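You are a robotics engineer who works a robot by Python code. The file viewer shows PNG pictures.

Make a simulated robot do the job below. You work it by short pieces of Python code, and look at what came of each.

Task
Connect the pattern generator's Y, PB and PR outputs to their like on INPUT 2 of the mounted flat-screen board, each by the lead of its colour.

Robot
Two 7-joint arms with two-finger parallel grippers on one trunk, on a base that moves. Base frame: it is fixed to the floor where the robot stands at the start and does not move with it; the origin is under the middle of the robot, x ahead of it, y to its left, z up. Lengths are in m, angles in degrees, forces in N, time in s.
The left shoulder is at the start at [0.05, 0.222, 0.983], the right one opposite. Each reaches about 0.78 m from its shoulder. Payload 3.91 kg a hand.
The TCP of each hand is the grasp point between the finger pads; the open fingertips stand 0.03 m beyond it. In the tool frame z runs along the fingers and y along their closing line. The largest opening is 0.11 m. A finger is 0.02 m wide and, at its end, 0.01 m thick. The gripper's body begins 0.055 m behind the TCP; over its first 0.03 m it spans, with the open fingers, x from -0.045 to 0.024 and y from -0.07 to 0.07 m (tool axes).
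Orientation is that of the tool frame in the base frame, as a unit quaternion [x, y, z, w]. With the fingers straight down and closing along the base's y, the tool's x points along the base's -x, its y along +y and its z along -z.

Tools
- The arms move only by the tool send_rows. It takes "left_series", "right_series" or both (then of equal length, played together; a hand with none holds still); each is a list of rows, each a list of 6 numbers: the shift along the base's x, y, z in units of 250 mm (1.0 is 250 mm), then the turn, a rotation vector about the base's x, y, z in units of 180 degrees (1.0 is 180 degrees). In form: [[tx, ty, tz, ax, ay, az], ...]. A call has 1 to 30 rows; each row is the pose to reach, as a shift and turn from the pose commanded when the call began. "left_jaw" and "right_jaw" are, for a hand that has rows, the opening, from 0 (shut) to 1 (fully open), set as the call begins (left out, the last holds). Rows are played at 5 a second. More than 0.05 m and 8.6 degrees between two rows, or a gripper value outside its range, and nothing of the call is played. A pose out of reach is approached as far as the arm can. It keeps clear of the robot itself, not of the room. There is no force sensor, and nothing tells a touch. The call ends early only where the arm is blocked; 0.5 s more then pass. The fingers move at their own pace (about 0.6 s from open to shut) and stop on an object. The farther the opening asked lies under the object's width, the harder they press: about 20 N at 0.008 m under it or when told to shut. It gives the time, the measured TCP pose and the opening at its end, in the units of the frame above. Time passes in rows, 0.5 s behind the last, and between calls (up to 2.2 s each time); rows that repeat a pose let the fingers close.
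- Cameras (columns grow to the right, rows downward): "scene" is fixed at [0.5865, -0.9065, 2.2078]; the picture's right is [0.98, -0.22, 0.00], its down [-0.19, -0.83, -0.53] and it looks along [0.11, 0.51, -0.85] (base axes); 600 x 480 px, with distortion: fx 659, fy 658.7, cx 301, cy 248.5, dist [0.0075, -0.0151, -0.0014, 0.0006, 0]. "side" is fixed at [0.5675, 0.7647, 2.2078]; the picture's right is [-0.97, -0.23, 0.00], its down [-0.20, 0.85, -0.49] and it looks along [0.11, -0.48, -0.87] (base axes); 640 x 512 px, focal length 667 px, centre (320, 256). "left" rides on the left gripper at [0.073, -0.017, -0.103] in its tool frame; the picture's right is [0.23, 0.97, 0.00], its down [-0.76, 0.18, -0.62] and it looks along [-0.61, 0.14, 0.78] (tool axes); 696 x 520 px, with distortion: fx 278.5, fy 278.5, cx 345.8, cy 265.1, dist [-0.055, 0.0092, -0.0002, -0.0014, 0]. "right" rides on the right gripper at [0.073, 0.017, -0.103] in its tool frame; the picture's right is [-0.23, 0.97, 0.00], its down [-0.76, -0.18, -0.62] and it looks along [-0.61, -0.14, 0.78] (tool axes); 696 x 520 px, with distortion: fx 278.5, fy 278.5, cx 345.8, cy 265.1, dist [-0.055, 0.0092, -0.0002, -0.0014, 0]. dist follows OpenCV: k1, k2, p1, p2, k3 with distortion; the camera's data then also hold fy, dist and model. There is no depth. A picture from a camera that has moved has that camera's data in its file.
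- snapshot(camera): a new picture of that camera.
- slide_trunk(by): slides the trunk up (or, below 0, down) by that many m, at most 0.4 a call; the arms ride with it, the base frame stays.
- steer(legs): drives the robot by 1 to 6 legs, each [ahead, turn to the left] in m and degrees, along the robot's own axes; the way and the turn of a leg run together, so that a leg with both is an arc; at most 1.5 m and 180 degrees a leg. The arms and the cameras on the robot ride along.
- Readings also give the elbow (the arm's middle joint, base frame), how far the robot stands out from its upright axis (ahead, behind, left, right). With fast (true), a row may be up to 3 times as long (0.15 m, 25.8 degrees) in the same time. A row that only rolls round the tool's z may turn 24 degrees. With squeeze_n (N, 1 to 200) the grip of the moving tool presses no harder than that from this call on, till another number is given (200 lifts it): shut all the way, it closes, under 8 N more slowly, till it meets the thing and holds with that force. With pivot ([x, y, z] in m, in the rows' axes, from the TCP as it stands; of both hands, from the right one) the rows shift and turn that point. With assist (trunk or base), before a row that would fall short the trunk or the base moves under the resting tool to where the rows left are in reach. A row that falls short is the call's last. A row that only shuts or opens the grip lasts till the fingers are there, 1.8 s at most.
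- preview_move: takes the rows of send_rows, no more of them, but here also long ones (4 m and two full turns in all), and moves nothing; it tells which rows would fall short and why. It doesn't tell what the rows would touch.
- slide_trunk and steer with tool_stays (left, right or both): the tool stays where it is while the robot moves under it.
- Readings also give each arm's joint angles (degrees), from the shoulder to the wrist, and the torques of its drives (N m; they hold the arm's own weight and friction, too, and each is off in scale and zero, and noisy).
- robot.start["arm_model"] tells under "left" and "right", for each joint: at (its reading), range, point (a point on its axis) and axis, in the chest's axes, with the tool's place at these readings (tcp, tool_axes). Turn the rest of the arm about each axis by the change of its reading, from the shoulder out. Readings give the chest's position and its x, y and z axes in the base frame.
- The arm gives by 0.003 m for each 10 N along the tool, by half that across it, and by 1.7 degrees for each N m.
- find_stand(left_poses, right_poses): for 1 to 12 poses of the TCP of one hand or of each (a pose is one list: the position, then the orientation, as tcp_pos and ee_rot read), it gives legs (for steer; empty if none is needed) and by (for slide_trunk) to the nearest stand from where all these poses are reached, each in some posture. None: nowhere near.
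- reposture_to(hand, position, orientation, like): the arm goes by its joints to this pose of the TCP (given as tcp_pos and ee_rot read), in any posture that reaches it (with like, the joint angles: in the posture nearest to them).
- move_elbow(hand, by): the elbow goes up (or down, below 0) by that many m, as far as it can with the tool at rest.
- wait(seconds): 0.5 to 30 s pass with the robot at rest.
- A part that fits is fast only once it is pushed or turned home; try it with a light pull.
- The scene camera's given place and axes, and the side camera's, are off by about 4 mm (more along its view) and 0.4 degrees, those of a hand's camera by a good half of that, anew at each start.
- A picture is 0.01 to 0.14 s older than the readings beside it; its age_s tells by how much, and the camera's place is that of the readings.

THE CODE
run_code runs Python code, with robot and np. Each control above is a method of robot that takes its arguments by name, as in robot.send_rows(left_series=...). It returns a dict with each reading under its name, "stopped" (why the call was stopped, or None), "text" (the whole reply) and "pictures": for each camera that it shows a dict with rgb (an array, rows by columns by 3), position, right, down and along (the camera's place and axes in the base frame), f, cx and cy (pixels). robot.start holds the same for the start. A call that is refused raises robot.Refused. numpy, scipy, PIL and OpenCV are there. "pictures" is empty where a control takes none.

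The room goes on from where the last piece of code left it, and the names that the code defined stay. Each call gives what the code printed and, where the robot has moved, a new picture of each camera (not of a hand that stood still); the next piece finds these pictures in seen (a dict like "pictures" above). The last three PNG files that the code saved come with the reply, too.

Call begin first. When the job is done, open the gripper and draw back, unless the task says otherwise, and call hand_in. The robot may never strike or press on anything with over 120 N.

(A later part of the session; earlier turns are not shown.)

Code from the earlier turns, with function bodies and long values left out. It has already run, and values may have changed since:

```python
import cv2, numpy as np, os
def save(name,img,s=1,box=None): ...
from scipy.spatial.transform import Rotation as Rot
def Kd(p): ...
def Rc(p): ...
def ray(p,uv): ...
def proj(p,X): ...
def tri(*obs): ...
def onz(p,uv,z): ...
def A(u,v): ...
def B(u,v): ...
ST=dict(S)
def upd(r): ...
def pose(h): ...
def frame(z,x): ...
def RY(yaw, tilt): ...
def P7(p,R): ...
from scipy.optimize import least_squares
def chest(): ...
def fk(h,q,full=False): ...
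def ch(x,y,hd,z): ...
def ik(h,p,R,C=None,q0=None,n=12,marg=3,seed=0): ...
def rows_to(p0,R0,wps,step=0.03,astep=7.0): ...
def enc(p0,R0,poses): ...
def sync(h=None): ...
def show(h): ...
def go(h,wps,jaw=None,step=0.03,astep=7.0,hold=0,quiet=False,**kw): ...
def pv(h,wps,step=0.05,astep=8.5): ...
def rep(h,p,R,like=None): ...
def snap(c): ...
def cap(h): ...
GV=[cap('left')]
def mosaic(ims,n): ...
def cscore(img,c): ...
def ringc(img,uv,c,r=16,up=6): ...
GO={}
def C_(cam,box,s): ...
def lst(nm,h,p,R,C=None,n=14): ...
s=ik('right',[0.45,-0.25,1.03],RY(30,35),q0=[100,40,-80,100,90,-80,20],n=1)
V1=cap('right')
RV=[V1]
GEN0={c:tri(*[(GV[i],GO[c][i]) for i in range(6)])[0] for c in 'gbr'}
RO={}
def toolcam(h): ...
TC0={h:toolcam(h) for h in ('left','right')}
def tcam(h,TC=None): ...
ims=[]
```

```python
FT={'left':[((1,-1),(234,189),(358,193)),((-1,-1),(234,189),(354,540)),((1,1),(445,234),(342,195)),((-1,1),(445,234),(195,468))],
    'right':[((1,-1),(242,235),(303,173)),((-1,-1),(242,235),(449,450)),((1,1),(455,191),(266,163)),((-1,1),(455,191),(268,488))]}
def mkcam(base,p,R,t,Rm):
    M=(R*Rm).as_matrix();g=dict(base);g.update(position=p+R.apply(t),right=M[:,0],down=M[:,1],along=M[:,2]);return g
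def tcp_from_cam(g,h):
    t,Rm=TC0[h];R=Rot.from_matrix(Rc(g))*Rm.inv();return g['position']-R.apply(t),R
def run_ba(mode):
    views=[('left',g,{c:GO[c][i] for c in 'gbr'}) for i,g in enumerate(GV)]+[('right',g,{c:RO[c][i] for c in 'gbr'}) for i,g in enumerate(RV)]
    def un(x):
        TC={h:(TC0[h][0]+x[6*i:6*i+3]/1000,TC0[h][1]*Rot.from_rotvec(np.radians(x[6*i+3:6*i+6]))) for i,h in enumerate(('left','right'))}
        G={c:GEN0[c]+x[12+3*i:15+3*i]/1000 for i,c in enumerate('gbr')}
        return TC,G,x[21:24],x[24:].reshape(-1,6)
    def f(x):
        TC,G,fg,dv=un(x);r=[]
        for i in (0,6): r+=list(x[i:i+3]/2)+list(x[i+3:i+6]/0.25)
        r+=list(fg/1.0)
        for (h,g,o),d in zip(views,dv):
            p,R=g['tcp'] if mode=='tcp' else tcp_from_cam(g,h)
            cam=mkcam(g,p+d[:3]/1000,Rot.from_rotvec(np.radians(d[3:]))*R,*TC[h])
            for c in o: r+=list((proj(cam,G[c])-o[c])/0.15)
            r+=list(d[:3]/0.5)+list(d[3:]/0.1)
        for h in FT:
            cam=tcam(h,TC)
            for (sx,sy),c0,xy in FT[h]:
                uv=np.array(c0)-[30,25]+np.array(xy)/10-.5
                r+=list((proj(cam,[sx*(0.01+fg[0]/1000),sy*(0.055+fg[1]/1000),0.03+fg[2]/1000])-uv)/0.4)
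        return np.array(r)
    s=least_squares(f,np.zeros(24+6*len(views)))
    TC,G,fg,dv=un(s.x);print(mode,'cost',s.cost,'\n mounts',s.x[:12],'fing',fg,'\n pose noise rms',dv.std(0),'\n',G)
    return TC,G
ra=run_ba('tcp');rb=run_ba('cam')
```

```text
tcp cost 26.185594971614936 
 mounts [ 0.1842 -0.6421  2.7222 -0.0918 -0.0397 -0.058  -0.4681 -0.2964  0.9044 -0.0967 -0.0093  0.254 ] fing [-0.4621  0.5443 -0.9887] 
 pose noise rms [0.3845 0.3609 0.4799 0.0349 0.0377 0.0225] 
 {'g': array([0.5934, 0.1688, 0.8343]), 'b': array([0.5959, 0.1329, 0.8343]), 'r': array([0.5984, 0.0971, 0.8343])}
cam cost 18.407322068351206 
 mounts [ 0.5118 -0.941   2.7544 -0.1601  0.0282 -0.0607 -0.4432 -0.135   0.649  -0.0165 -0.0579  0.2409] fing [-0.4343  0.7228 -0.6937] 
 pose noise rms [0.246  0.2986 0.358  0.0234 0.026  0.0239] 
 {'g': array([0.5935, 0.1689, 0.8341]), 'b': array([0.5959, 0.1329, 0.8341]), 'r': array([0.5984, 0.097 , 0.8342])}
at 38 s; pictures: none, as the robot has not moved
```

```python
TC={h:((ra[0][h][0]+rb[0][h][0])/2,Rot.concatenate([ra[0][h][1],rb[0][h][1]]).mean()) for h in TC0}
GEN={c:(ra[1][c]+rb[1][c])/2 for c in 'gbr'}
def fix(g,h):
    p1,R1=g['tcp'];p2,R2=tcp_from_cam(g,h)
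    p=0.35*p1+0.65*p2;R=Rot.concatenate([R1,R2]).mean([0.35,0.65])
    o=mkcam(g,p,R,*TC[h]);o['tcp']=(p,R);return o
def cap(h):
    p=dict(snap(h));p['tcp']=pose(h);p['hand']=h;p['w']=ST[h+'_grip_width'];return fix(p,h)
GVf=[fix(g,'left') for g in GV];RVf=[fix(g,'right') for g in RV]
print('LED',tri((seen['scene'],(7,240)),(seen['side'],(620,277))))
# apron: bottom edge seen from the left camera
g=GVf[5]
for uv in [(400,95),(600,165)]:
    o,v=ray(g,uv)
    for xx in (0.57,0.59,0.61): print(uv,o+v*(xx-o[0])/v[0])
g=GVf[0]
print(onz(g,(123,140),0.80),onz(g,(160,173),0.8),onz(g,(423,226),0.8))
print('gen corner',tri((GVf[0],(423,226)),(GVf[2],(387,208)),(RVf[1],(381,208)),(RVf[4],(446,171))))
print('gen corner2',tri((GVf[0],(164,173)),(GVf[3],(201,160)),(RVf[1],(166,143)),(RVf[4],(197,224))))
go('right',([0.40,-0.15,1.0],RY(60,30)))
save('a.png',seen['side']['rgb'],4,(480,180,640,512))
save('b.png',seen['scene']['rgb'],4,(0,150,160,480))
```

```text
LED (array([ 0.1181, -0.0057,  0.9852]), array([0.0065, 0.0065]))
(400, 95) [0.57   0.1492 0.7304]
(400, 95) [0.59   0.1562 0.7109]
(400, 95) [0.61   0.1632 0.6914]
(600, 165) [0.57   0.3463 0.7237]
(600, 165) [0.59   0.3779 0.7034]
(600, 165) [0.61   0.4096 0.6831]
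[ 0.5868 -0.0359  0.8   ] [ 0.6147 -0.0181  0.8   ] [0.5964 0.2087 0.8   ]
gen corner (array([0.5918, 0.2053, 0.805 ]), array([0.0009, 0.0004, 0.0008, 0.0009]))
gen corner2 (array([ 0.6065, -0.0102,  0.8055]), array([0.0006, 0.0007, 0.0008, 0.001 ]))
right p [ 0.4009 -0.1497  1.0013] err [0.9 0.3 1.3] rot err [ 0.1 -0.1  0.3] w 0.1099 q [105.3, 56.4, -71.9, 114.6, 110.0, -83.5, 3.8] elb [0.2231, -0.4583, 1.0447]
at 40 s; pictures: scene, right, side, a.png, b.png
```

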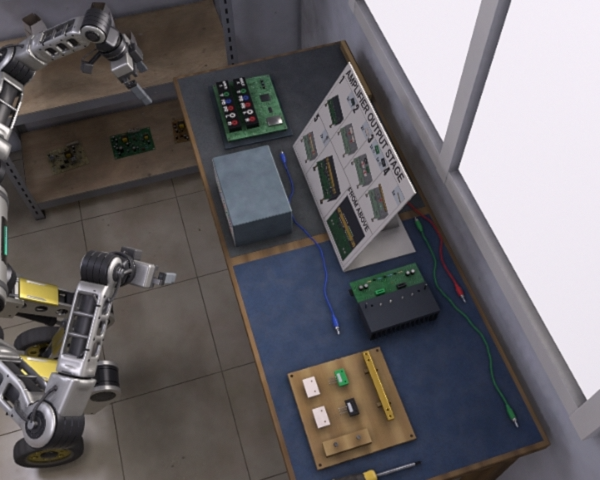

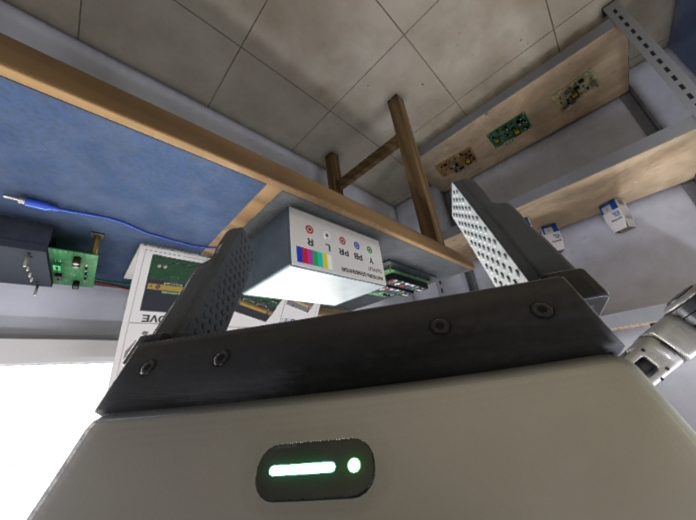

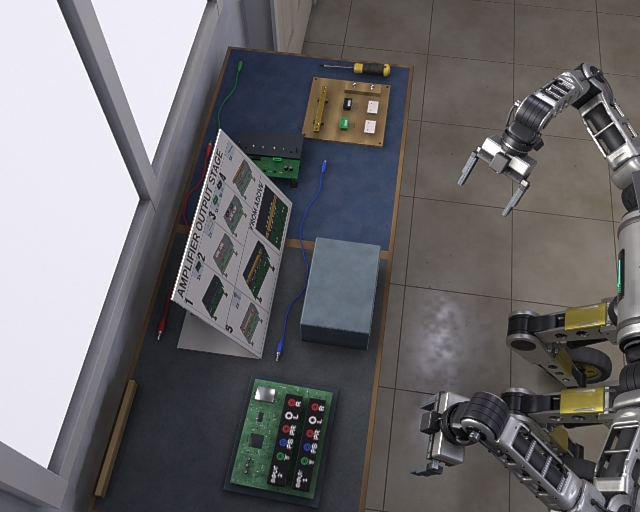

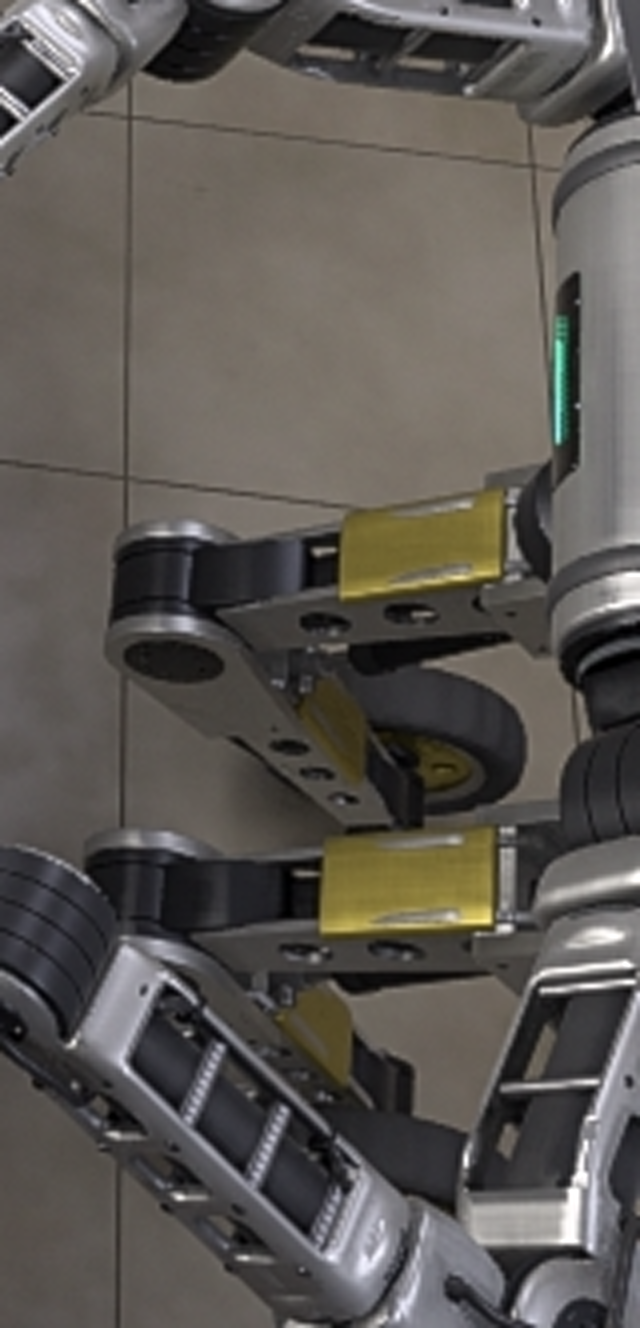

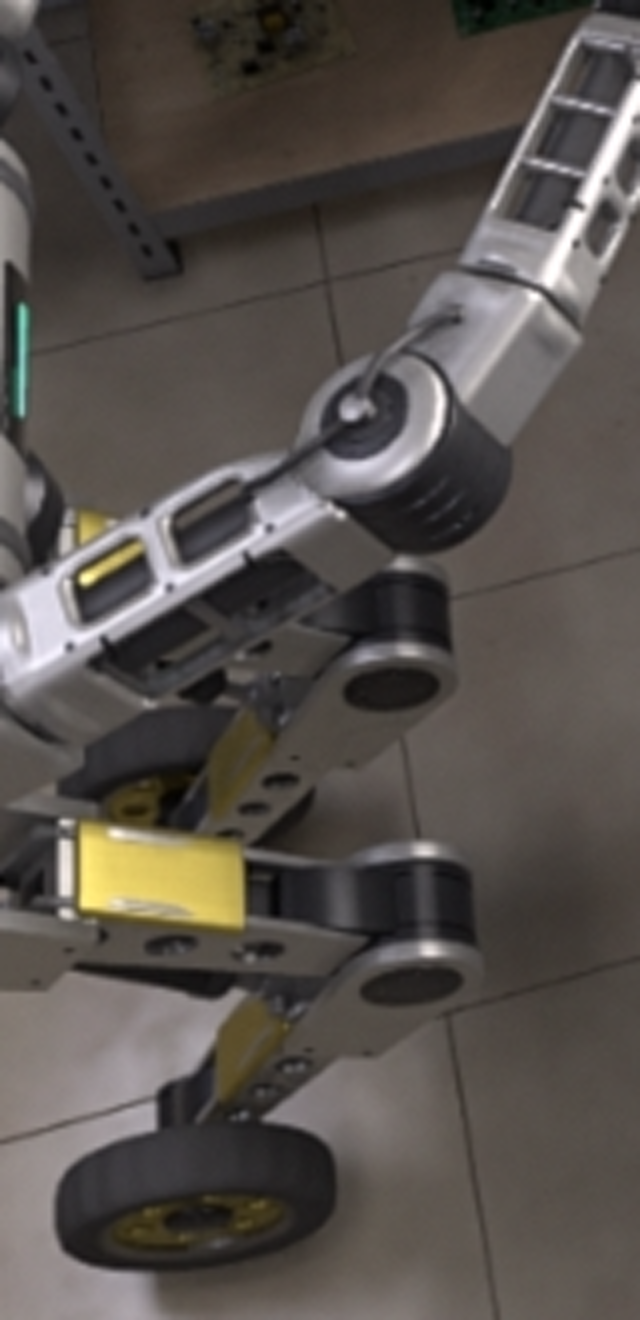

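```python
go('left',([0.35,0.36,1.06],RY(0,42)))
go('right',([0.38,-0.22,1.06],RY(30,38)))
def base():
    c,R=chest();return c[0],c[1],np.degrees(np.arctan2(R[1,0],R[0,0]))
def drive(legs,**kw):
    r=upd(robot.steer(legs=[[float(a),float(b)] for a,b in legs],**kw));sync();print('base',np.round(base(),3),ST['robot x, y, heading'],ST['chest position']);return r
drive([[0,-65],[0.26,0],[0,75]])
show('left');show('right')
```

```text
left p [0.3509 0.3596 1.0597] err [ 0.9 -0.4 -0.3] rot err [-0.1 -0.1 -0. ] w 0.1102 q [122.7, 87.5, -71.7, 124.8, 94.9, -97.5, 37.6] elb [0.0718, 0.5203, 1.0136]
right p [ 0.3802 -0.2198  1.0595] err [ 0.2  0.2 -0.5] rot err [ 0.1 -0.1 -0.1] w 0.1099 q [114.1, 68.6, -68.0, 122.0, 104.3, -87.9, 29.8] elb [0.1642, -0.4928, 1.0538]
base [ 0.106 -0.237  8.667] [0.1063, -0.2352, 8.8] [0.1065, -0.2371, 0.9938]
left p [0.3982 0.1721 1.0594] err [0. 0. 0.] rot err [0. 0. 0.] w 0.1102 q [122.1, 88.1, -71.9, 125.7, 94.5, -96.9, 38.2] elb [0.0984, 0.2873, 1.0154]
right p [ 0.5148 -0.3964  1.06  ] err [0. 0. 0.] rot err [0. 0. 0.] w 0.1099 q [114.1, 68.3, -67.8, 121.9, 104.3, -88.3, 30.0] elb [0.3419, -0.6973, 1.0538]
at 51 s; pictures: scene, right, left, side
```

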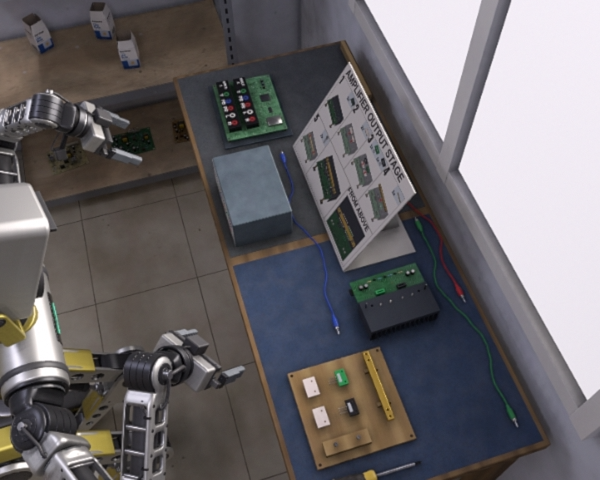

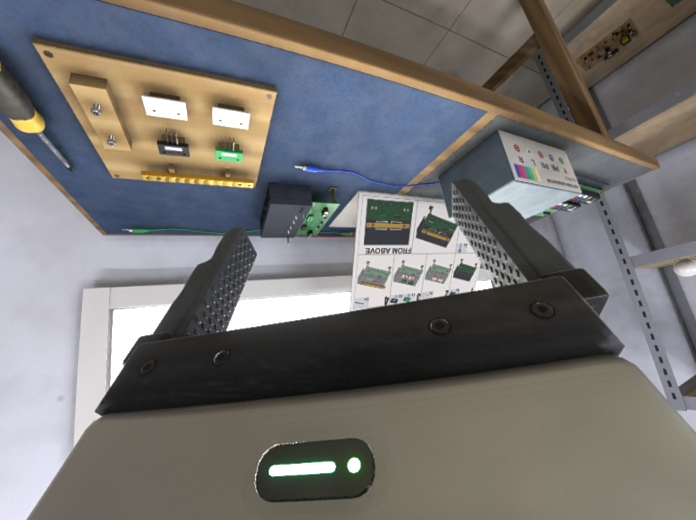

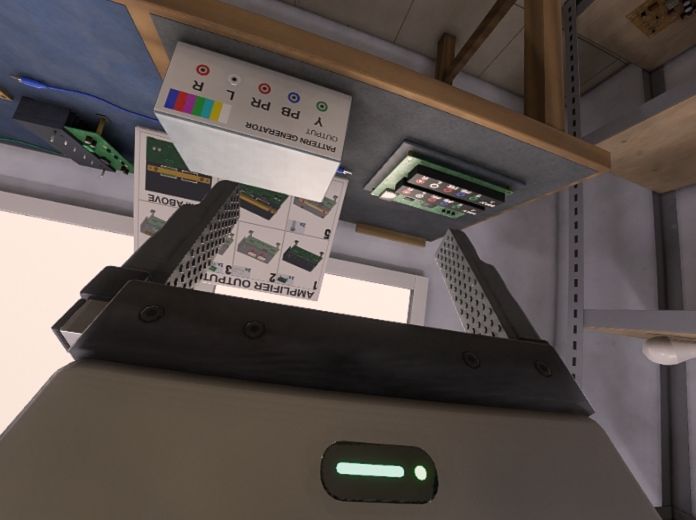

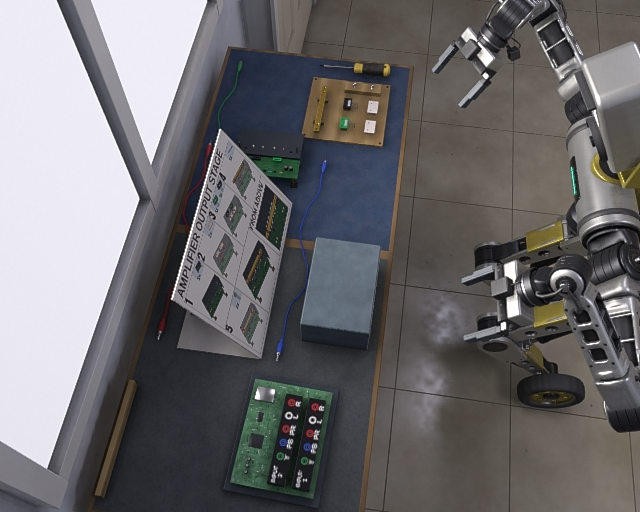

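```python
g=cap('left')
for c in 'gbr': print(c,proj(g,GEN[c]),ringc(g['rgb'],proj(g,GEN[c]),c,r=12)[0])
drive([[0.29,0]])
show('left');show('right')
```

```text
g [321.9976 105.7297] [321.4623 106.0872]
b [293.8063  96.8342] [293.3777  97.2318]
r [264.5406  87.7847] [264.1304  88.1739]
base [ 0.389 -0.193  8.511] [0.3885, -0.1954, 8.8] [0.3888, -0.1928, 0.9942]
left p [0.6843 0.2144 1.0594] err [0. 0. 0.] rot err [0. 0. 0.] w 0.1102 q [122.1, 88.1, -71.9, 125.6, 94.5, -97.0, 38.1] elb [0.3837, 0.3294, 1.0153]
right p [ 0.7972 -0.3546  1.0603] err [0. 0. 0.] rot err [0. 0. 0.] w 0.1099 q [114.1, 68.3, -67.8, 121.9, 104.4, -88.3, 29.9] elb [0.6249, -0.6583, 1.0564]
at 53 s; pictures: scene, right, left, side
```

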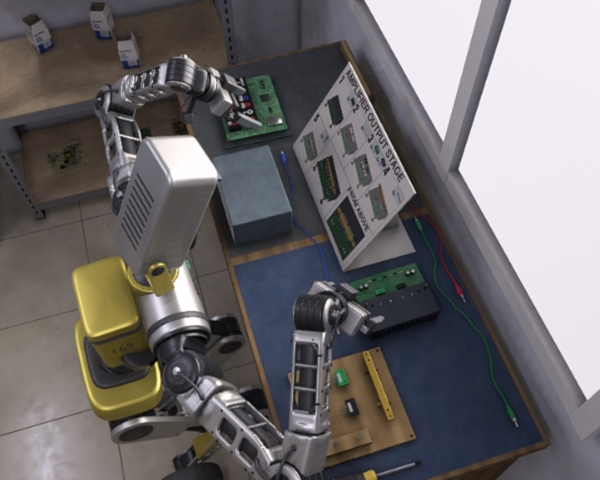

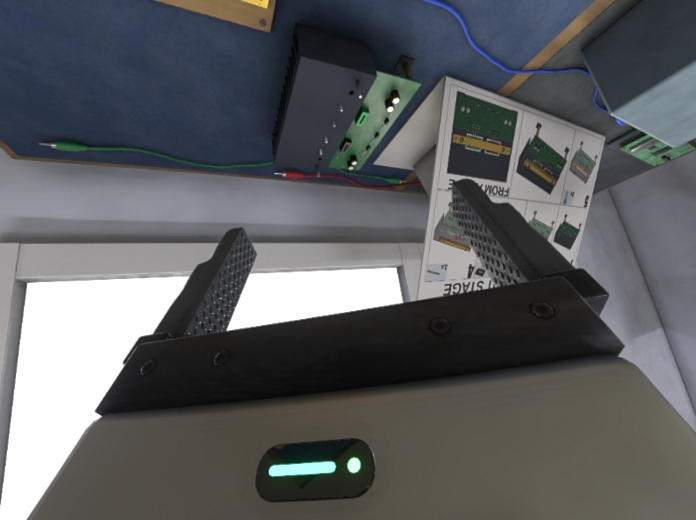

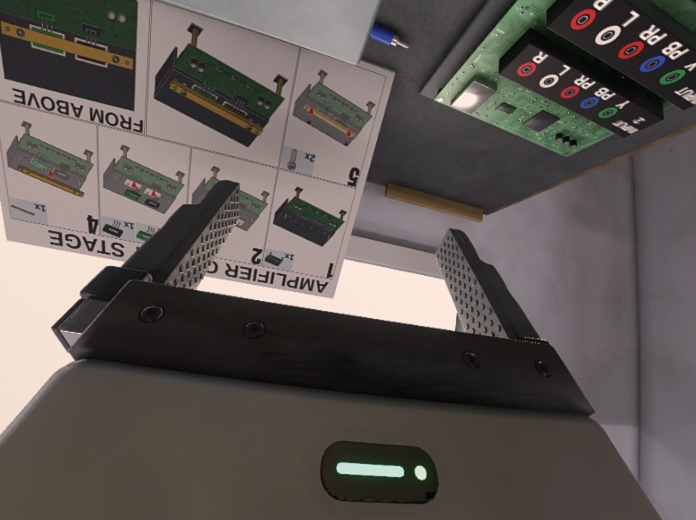

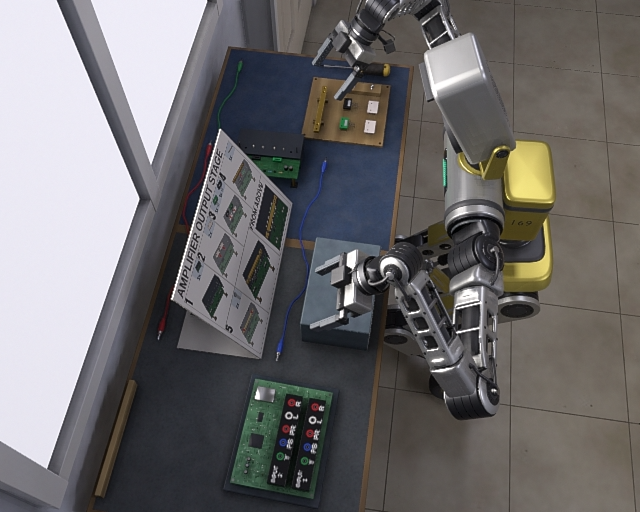

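```python
BV=[]
for p,R in [([0.68,0.40,0.95],RY(30,15)),([0.71,0.44,0.90],RY(5,8)),([0.70,0.42,0.90],RY(50,15)),([0.73,0.42,0.91],RY(80,10)),([0.69,0.45,0.895],RY(10,28))]:
    r=go('left',(p,R),hold=2)
    if r['stopped']: break
    BV.append(cap('left'))
save('a.png',mosaic([g['rgb'][40:360,100:600] for g in BV],3))
save('b.png',BV[1]['rgb'][::-1,::-1],4,(200,190,500,420))
go('left',([0.66,0.30,1.02],RY(20,30)))
```

```text
left p [0.6797 0.4008 0.9504] err [-0.3  0.8  0.4] rot err [-0.   0.1 -0.1] w 0.1102 q [106.0, 89.3, -79.3, 91.9, 84.8, -103.0, 22.3] elb [0.3857, 0.3321, 1.0015]
left p [0.7099 0.4434 0.8988] err [-0.1  3.4 -1.2] rot err [-0.2 -0.  -0.3] w 0.1102 q [99.5, 80.9, -82.5, 70.9, 88.0, -98.6, -13.9] elb [0.4289, 0.3297, 1.0106]
left p [0.7008 0.42   0.8992] err [ 0.8  0.  -0.8] rot err [0.3 0.1 0.3] w 0.1102 q [96.6, 87.2, -80.2, 89.5, 79.6, -95.4, 42.0] elb [0.3958, 0.3315, 0.9999]
left p [0.7295 0.4207 0.9108] err [-0.5  0.7  0.8] rot err [ 0.  -0.   0.1] w 0.1102 q [96.6, 75.7, -78.3, 76.2, 77.4, -104.5, 68.9] elb [0.4563, 0.329, 1.0046]
left p [0.6895 0.4489 0.8943] err [-0.5 -1.1 -0.7] rot err [ 0.1  0.  -0. ] w 0.1102 q [90.3, 97.7, -77.4, 87.7, 93.5, -75.2, -8.6] elb [0.3414, 0.3276, 0.9965]
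left p [0.659  0.2993 1.0209] err [-1.  -0.7  0.9] rot err [ 0.1  0.1 -0. ] w 0.1102 q [99.5, 94.1, -56.2, 116.0, 91.9, -104.0, 31.7] elb [0.3549, 0.3275, 1.0018]
at 65 s; pictures: scene, left, side, a.png, b.png
```

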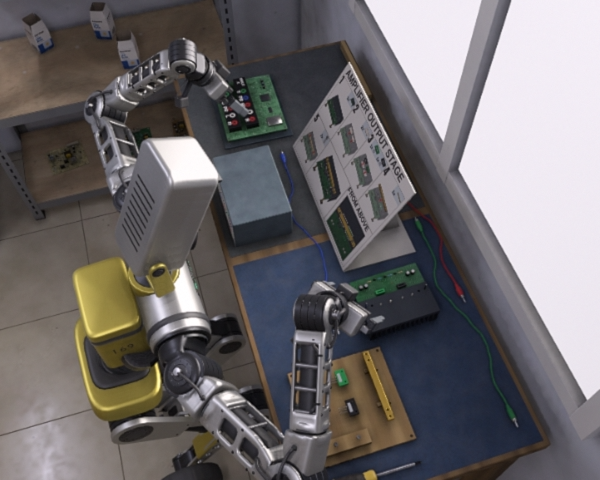

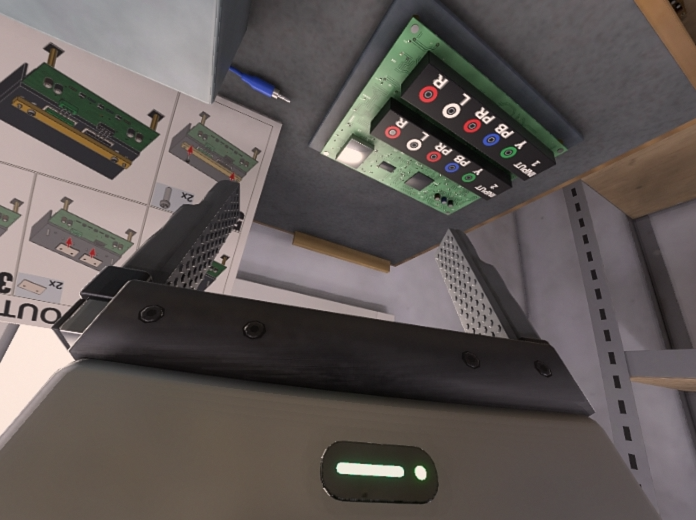

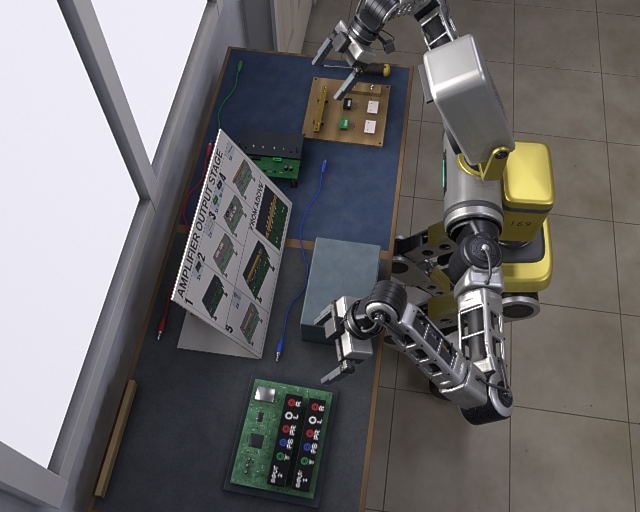

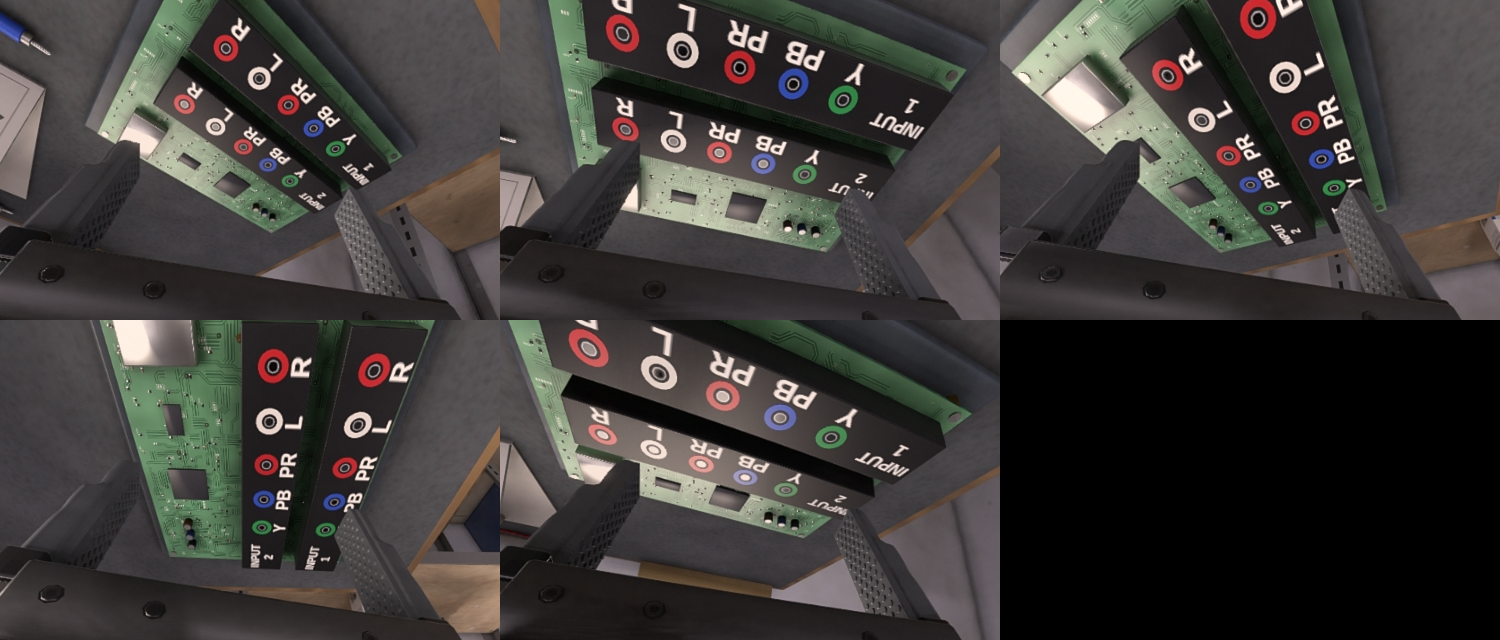

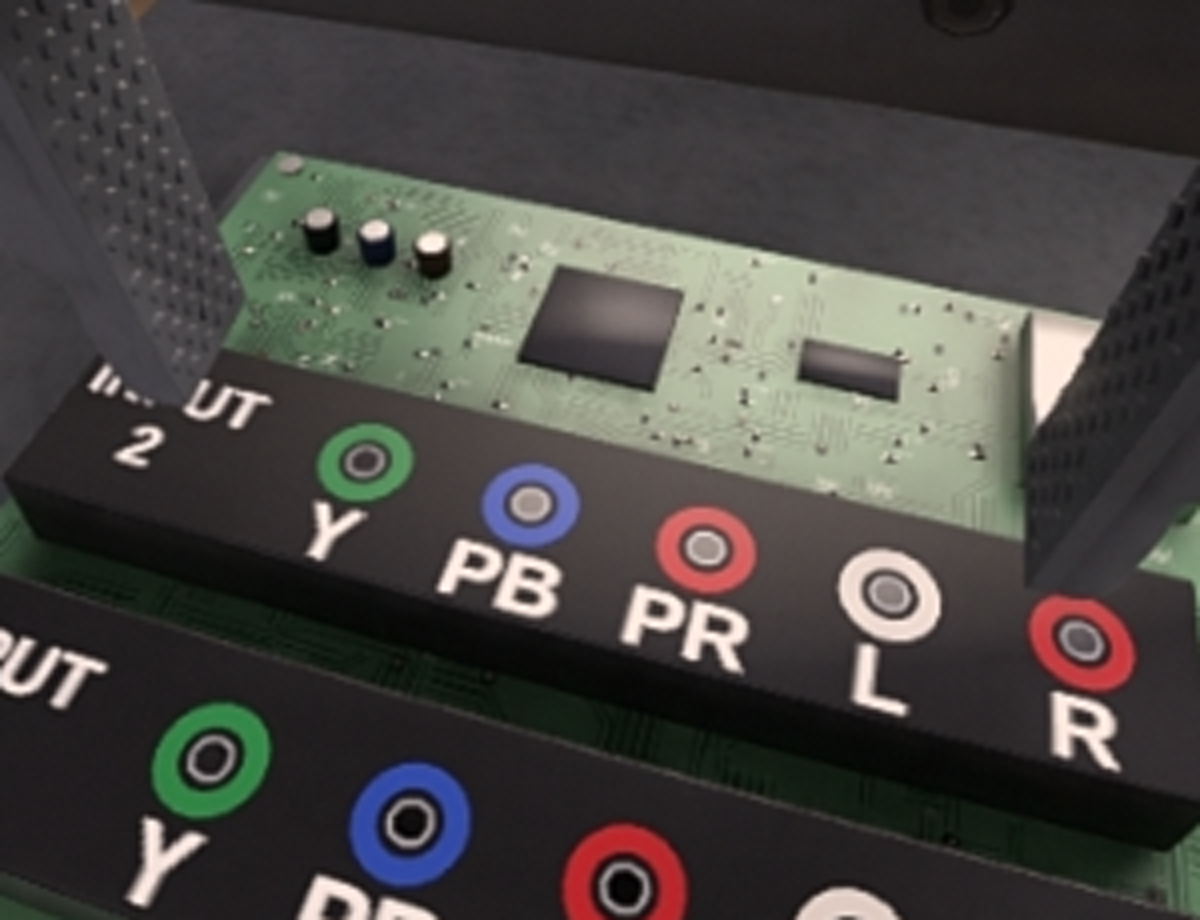

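```python
BRD0={'g':[0.7213,0.4762,0.8352],'b':[0.7228,0.4484,0.8358],'r':[0.7245,0.4201,0.836],'rR':[0.7269,0.364,0.8375],'g1':[0.6714,0.4741,0.8363],'b1':[0.673,0.446,0.836],'r1':[0.6745,0.418,0.836]}
BRD={}
for k,X in BRD0.items():
    X=np.array(X)
    for it in range(2):
        obs=[(g,ringc(g['rgb'],proj(g,X),k[0],r=20)[0]) for g in (BV[:2]+BV[3:4] if k=='g1' else BV[:4])]
        X,res=tri(*obs)
    BRD[k]=X;print(k,X,res*1000)
PV=[]
for p,R in [([0.98,-0.34,0.96],RY(30,20)),([1.04,-0.32,0.91],RY(40,25)),([1.05,-0.35,0.90],RY(70,15))]:
    pv('right',(np.array(p),R))
    r=go('right',(p,R),hold=2)
    if r['stopped']: break
    PV.append(cap('right'))
save('a.png',mosaic([g['rgb'][40:360,100:600] for g in PV],3))
save('b.png',BV[0]['rgb'],8,(80,30,180,110))
```

```text
g [0.7174 0.4825 0.8409] [0.4203 0.8666 0.3893 0.1081]
b [0.7186 0.4545 0.841 ] [0.426  0.869  0.3918 0.0977]
r [0.7198 0.4264 0.841 ] [0.4038 0.8154 0.3405 0.1051]
rR [0.722  0.3704 0.8411] [0.4171 0.7905 0.2599 0.1593]
g1 [0.6673 0.4804 0.8408] [0.5032 0.7055 0.2222]
b1 [0.6685 0.4524 0.841 ] [0.3742 0.7959 0.3243 0.1283]
r1 [0.6697 0.4243 0.841 ] [0.355  0.773  0.3038 0.1345]
every row is in reach
right p [ 0.9815 -0.3387  0.961 ] err [1.5 1.3 1. ] rot err [-0.   0.1  0. ] w 0.1099 q [103.2, 42.1, -81.7, 78.3, 91.0, -89.5, 15.5] elb [0.7234, -0.554, 1.0428]
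every row is in reach
right p [ 1.0415 -0.3184  0.9096] err [ 1.5  1.6 -0.4] rot err [-0.2 -0.  -0.3] w 0.1099 q [96.8, 35.7, -82.6, 64.0, 91.2, -77.8, -2.6] elb [0.7424, -0.5245, 1.0186]
every row is in reach
right p [ 1.0514 -0.3504  0.8997] err [ 1.4 -0.4 -0.3] rot err [ 0.   0.  -0.1] w 0.1099 q [97.2, 24.6, -81.1, 35.5, 95.6, -92.6, -49.3] elb [0.762, -0.4708, 1.0277]
at 69 s; pictures: scene, right, side, a.png, b.png
```

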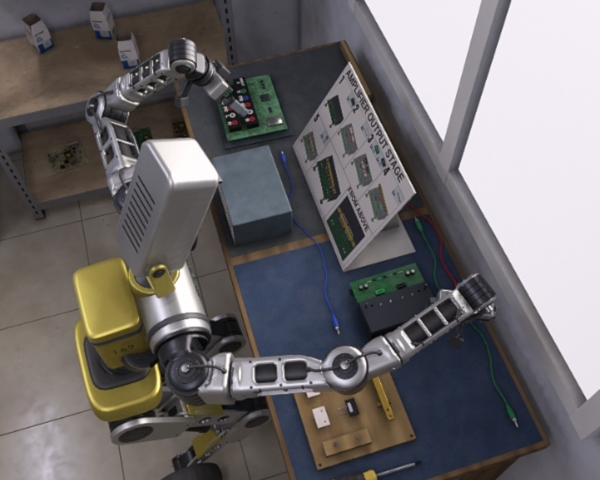

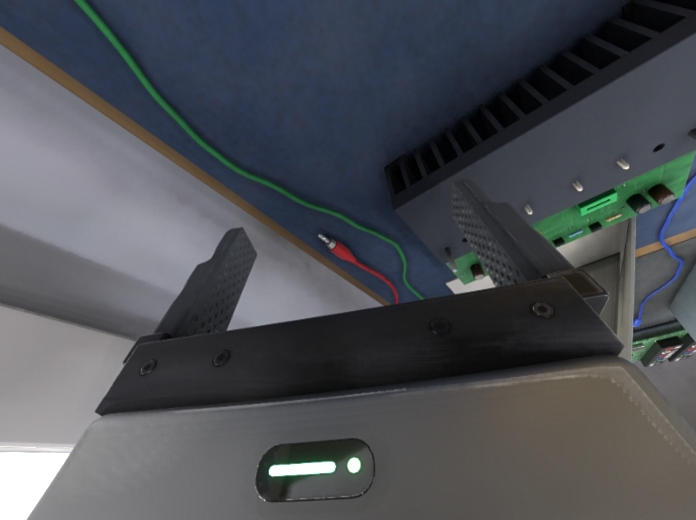

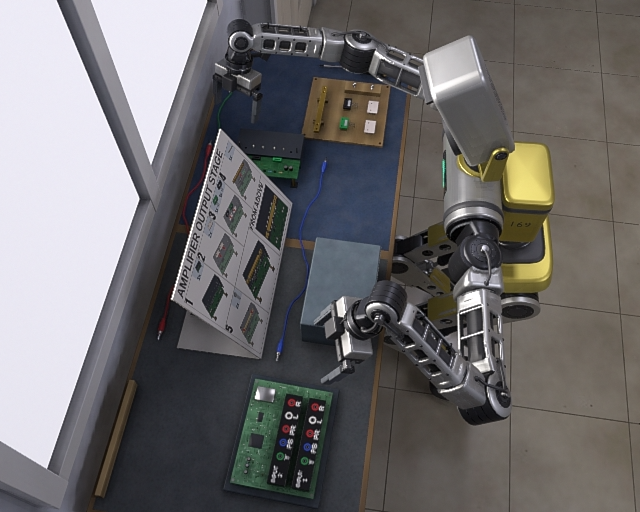

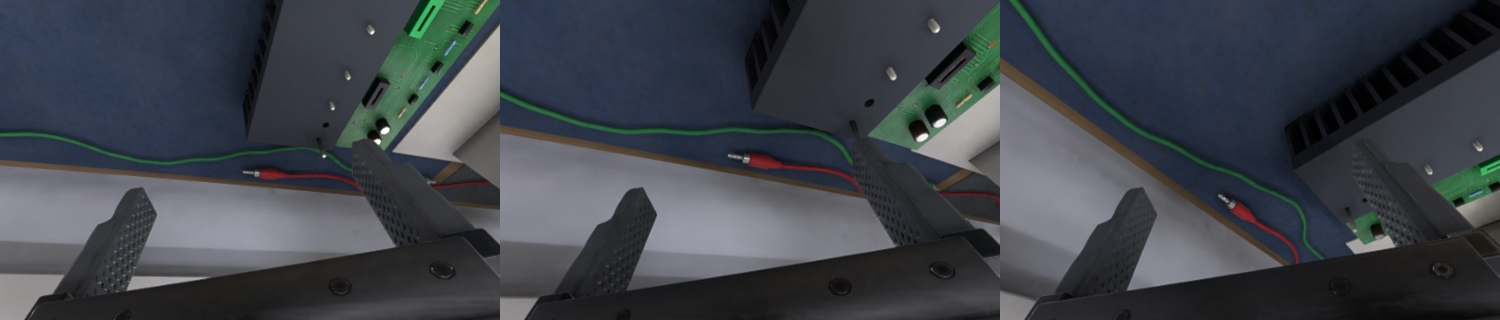

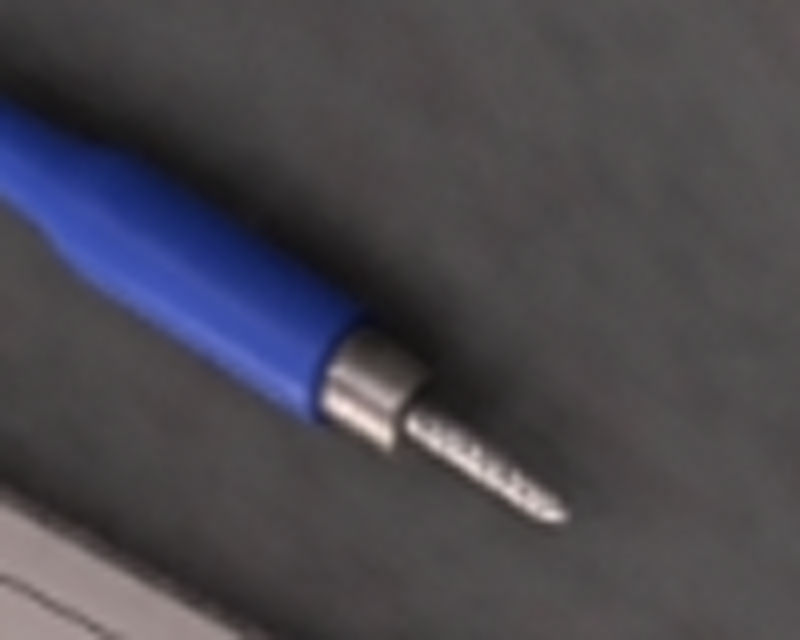

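```python
def crop(g,X,r=40,s=8,gam=0.8,marks=None):
    uv=proj(g,X) if len(X)==3 else np.array(X);u,v=int(round(uv[0])),int(round(uv[1]))
    img=cv2.copyMakeBorder(g['rgb'],200,200,200,200,cv2.BORDER_CONSTANT)
    sub=cv2.resize(img[v-r+200:v+r+200,u-r+200:u+r+200],None,fx=s,fy=s,interpolation=cv2.INTER_CUBIC)
    sub=(255*(sub/255.)**gam).astype(np.uint8)
    if marks is not None:
        for q in np.atleast_2d(proj(g,marks)): cv2.circle(sub,tuple(np.round((q-[u-r,v-r]+.5)*s-.5).astype(int).tolist()),2,(255,255,0),-1)
    return sub,(u-r,v-r,s,2*r*s)
class Sheet:
    def __init__(s,name,gs,X,r=30,sc=8,n=3,gam=0.8,marks=None):
        s.gs=gs;s.n=n;o=[crop(g,X if not callable(X) else X(g),r,sc,gam,marks(g) if callable(marks) else marks) for g in gs];s.m=[k[1] for k in o];s.W=2*r*sc
        save(name,mosaic([k[0] for k in o],min(n,len(gs))));s.n=min(n,len(gs))
    def __call__(s,x,y):
        i=int(y//s.W)*s.n+int(x//s.W);u0,v0,sc,W=s.m[i]
        return s.gs[i],np.array([u0+(x%W+.5)/sc-.5,v0+(y%W+.5)/sc-.5])
    def tri(s,*xy): return tri(*[s(*q) for q in xy])
sh=Sheet('a.png',PV,[1.118,-0.262,0.81],r=40,sc=6)
save('b.png',PV[1]['rgb'],3,(0,120,400,400))
```

```text
at 69 s; pictures: a.png, b.png
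```

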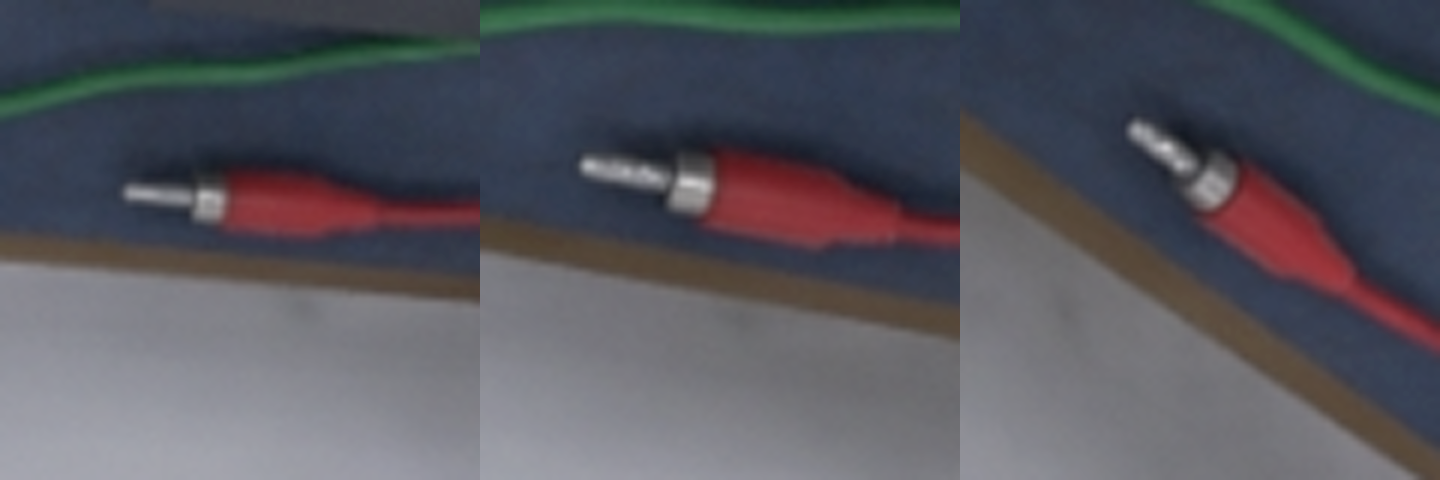

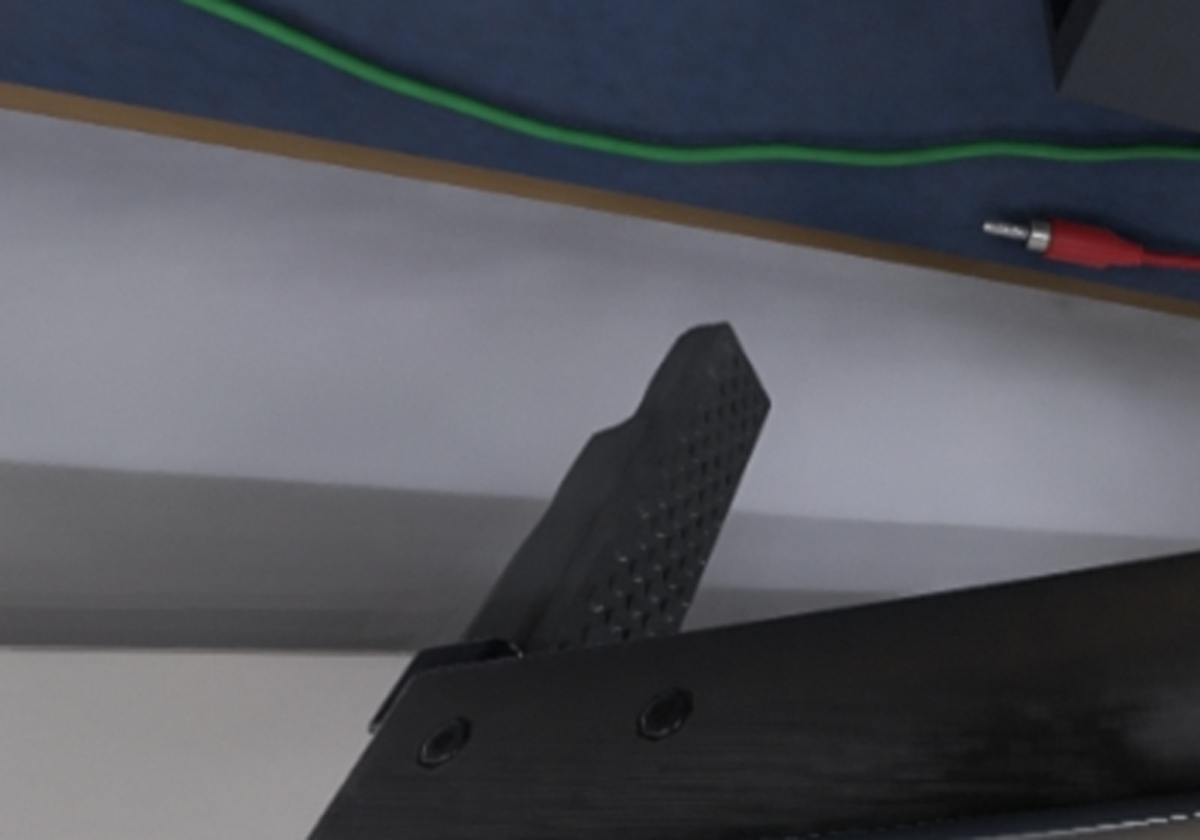

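```python
tip=sh.tri((123,192),(580,163),(1130,122));print('tip',tip)
for nm,xy in {'sleeve front':((194,197),(674,181),(1200,176)),'body front':((226,201),(712,189),(1222,194)),'body back':((320,208),(832,212),(1298,250)),'tail':((378,213),(896,224),(1348,287))}.items():
    X,r=sh.tri(*xy);print(nm,X,r*1000,np.linalg.norm(X-tip[0]))
for i,wpx in ((0,66/6),(1,82/6)):
    print('dia',wpx/278.5*np.dot(tip[0]+[0,0.03,0]-PV[i]['position'],PV[i]['along']))
def plane(g,a,b):
    o,v1=ray(g,a);_,v2=ray(g,b);n=np.cross(v1,v2);n/=np.linalg.norm(n);return n,n@o
save('a.png',PV[0]['rgb'],3,(0,150,400,450))
save('b.png',PV[2]['rgb'],3,(0,150,400,500))
print([g['position'] for g in PV])
```

```text
tip (array([ 1.1124, -0.2885,  0.8067]), array([0.0006, 0.0006, 0.0002]))
sleeve front [ 1.1092 -0.275   0.8087] [0.9972 0.3939 0.7365] 0.014071206438302706
body front [ 1.1101 -0.2679  0.8073] [0.7715 0.3557 0.5082] 0.020747390356276325
body back [ 1.1086 -0.2479  0.8065] [0.9452 0.7649 0.453 ] 0.040794153707221815
tail [ 1.106  -0.2371  0.8082] [0.8253 0.1502 0.8321] 0.05187229408515112
dia 0.013229060724040427
dia 0.012477348443510405
[array([ 0.8841, -0.3752,  1.0317]), array([ 0.9474, -0.3751,  0.9718]), array([ 1.0017, -0.4333,  0.9788])]
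at 69 s; pictures: a.png, b.png
```

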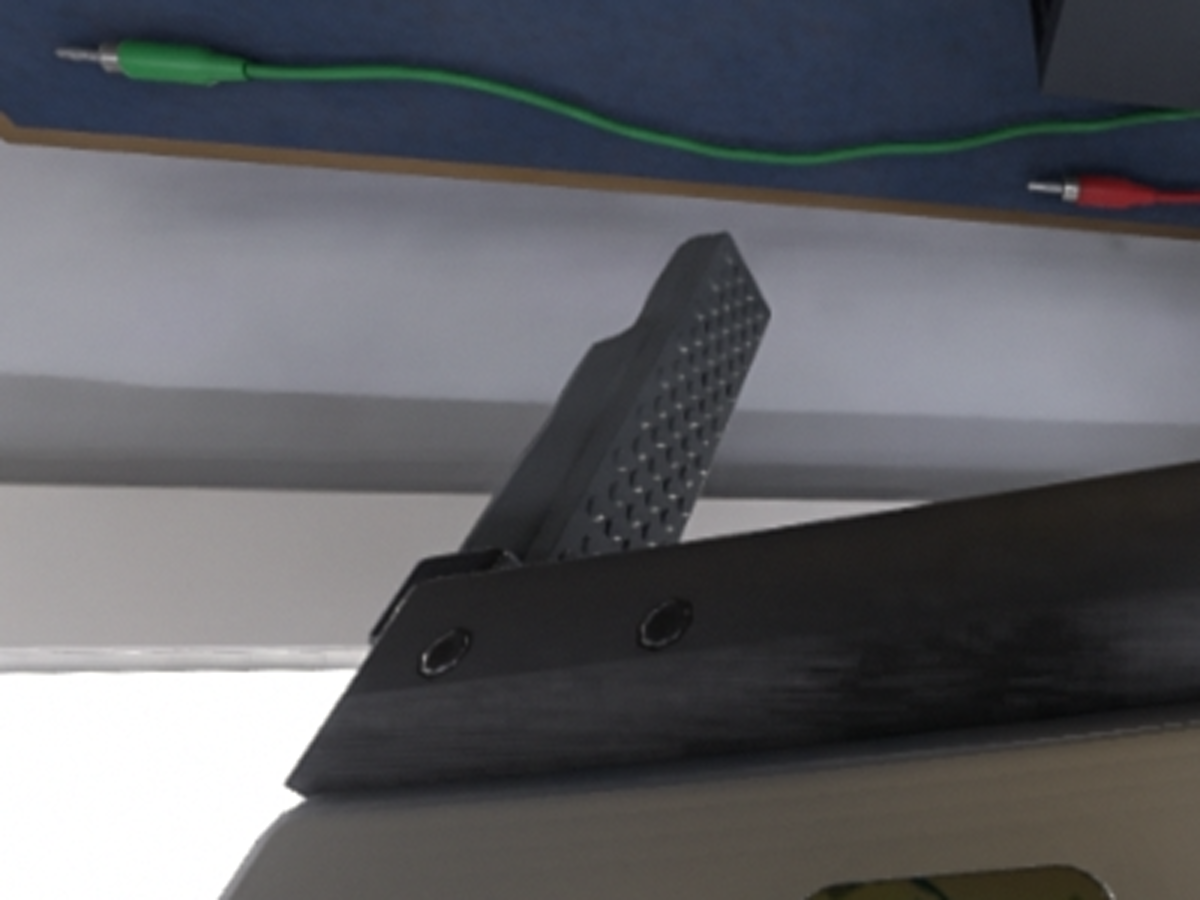

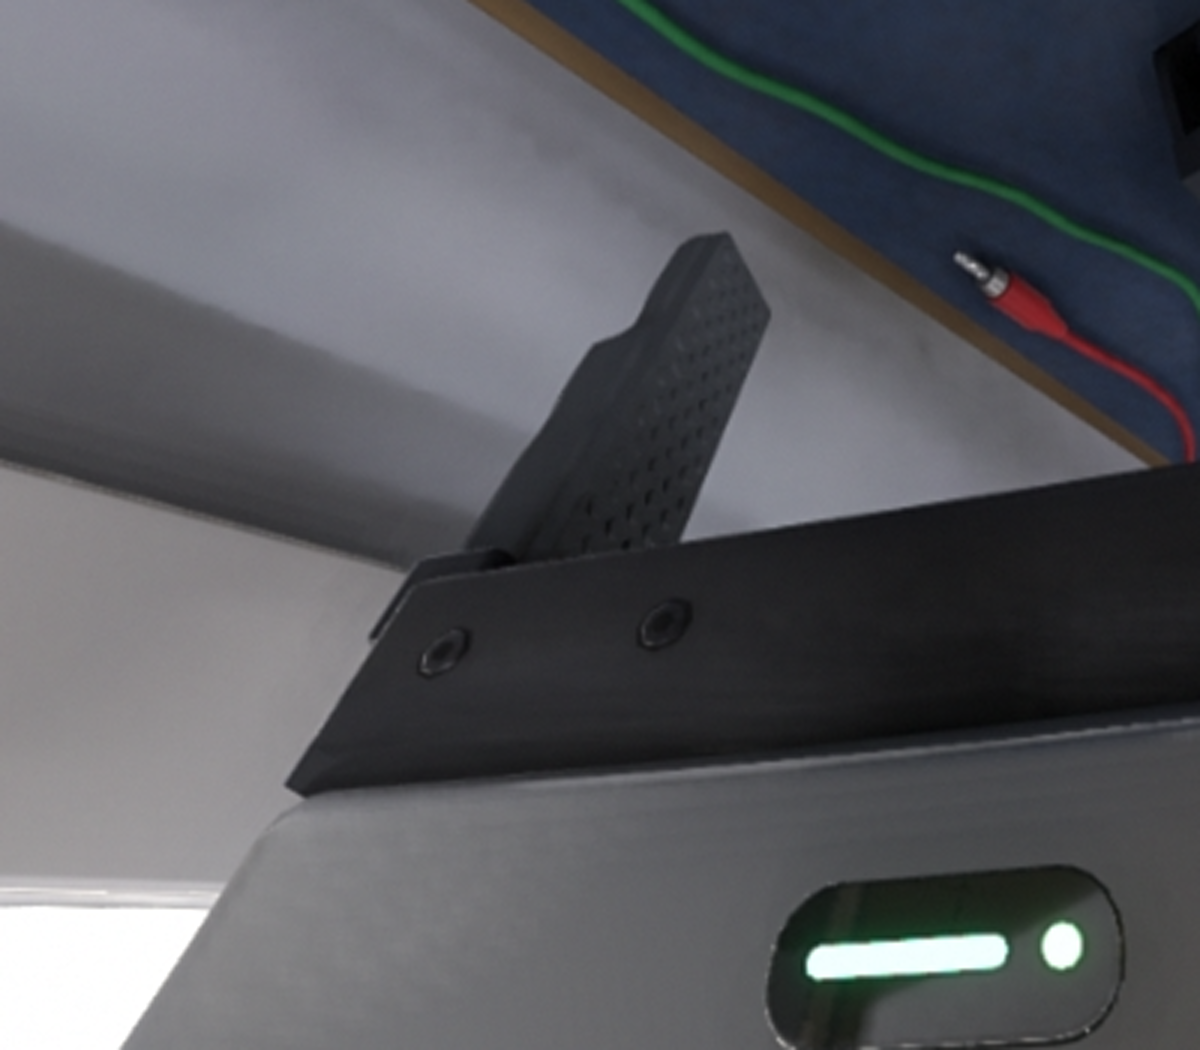

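```python
f3=lambda x,y:((x+.5)/3-.5,150+(y+.5)/3-.5)
def line2(p1,p2,y):
    A_=np.array([p1[0],p2[0],[0,1,0]]);return np.linalg.solve(A_,[p1[1],p2[1],y])
lo=(plane(PV[0],f3(0,484),f3(930,500)),plane(PV[2],f3(0,462),f3(410,569)))
hi=(plane(PV[0],f3(0,647),f3(380,647)),plane(PV[2],f3(0,877),f3(220,884)))
gl=(plane(PV[0],f3(0,671),f3(360,671)),plane(PV[2],f3(0,907),f3(205,910)))
for nm,l in (('low edge',lo),('top edge',hi),('glass',gl)): print(nm,line2(*l,-0.26),line2(*l,-0.45))
for uv in [f3(10,140),f3(600,190),f3(1190,236)]: print('bench edge',onz(PV[0],uv,0.801))
for uv in [f3(55,52),f3(120,60),f3(210,66),f3(247,71),f3(400,73),f3(780,158),f3(1000,137),f3(1100,126),f3(1190,114)]: print('green',onz(PV[0],uv,0.806))
for uv in [f3(1070,340),f3(1130,372),f3(1175,408),f3(1190,450)]: print('red cable',onz(PV[2],uv,0.804))
print('amp corner',tri((PV[0],(347,180)),(PV[1],(352,150)),(PV[2],(394,210))))
```

```text
low edge [ 1.1714 -0.26    0.912 ] [ 1.1632 -0.45    0.922 ]
top edge [ 1.1652 -0.26    0.9659] [ 1.1743 -0.45    0.9663]
glass [ 1.1964 -0.26    0.9676] [ 1.201  -0.45    0.9679]
bench edge [ 1.1674 -0.639   0.801 ]
bench edge [ 1.1544 -0.4474  0.801 ]
bench edge [ 1.1325 -0.2068  0.801 ]
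green [ 1.1166 -0.5977  0.806 ]
green [ 1.1161 -0.5809  0.806 ]
green [ 1.1132 -0.556   0.806 ]
green [ 1.113  -0.5459  0.806 ]
green [ 1.1042 -0.5005  0.806 ]
green [ 1.1178 -0.3819  0.806 ]
green [ 1.09  -0.306  0.806]
green [ 1.0765 -0.272   0.806 ]
green [ 1.0633 -0.2418  0.806 ]
red cable [ 1.109  -0.2276  0.804 ]
red cable [ 1.1014 -0.1972  0.804 ]
red cable [ 1.0987 -0.1638  0.804 ]
red cable [ 1.1081 -0.1288  0.804 ]
amp corner (array([ 1.0344, -0.3111,  0.8462]), array([0.0007, 0.0004, 0.0004]))
at 69 s; pictures: none, as the robot has not moved
```

```python
sh=Sheet('a.png',PV,[1.015,-0.26,0.855],r=60,sc=4,gam=0.6)
```

```text
at 69 s; pictures: a.png
```

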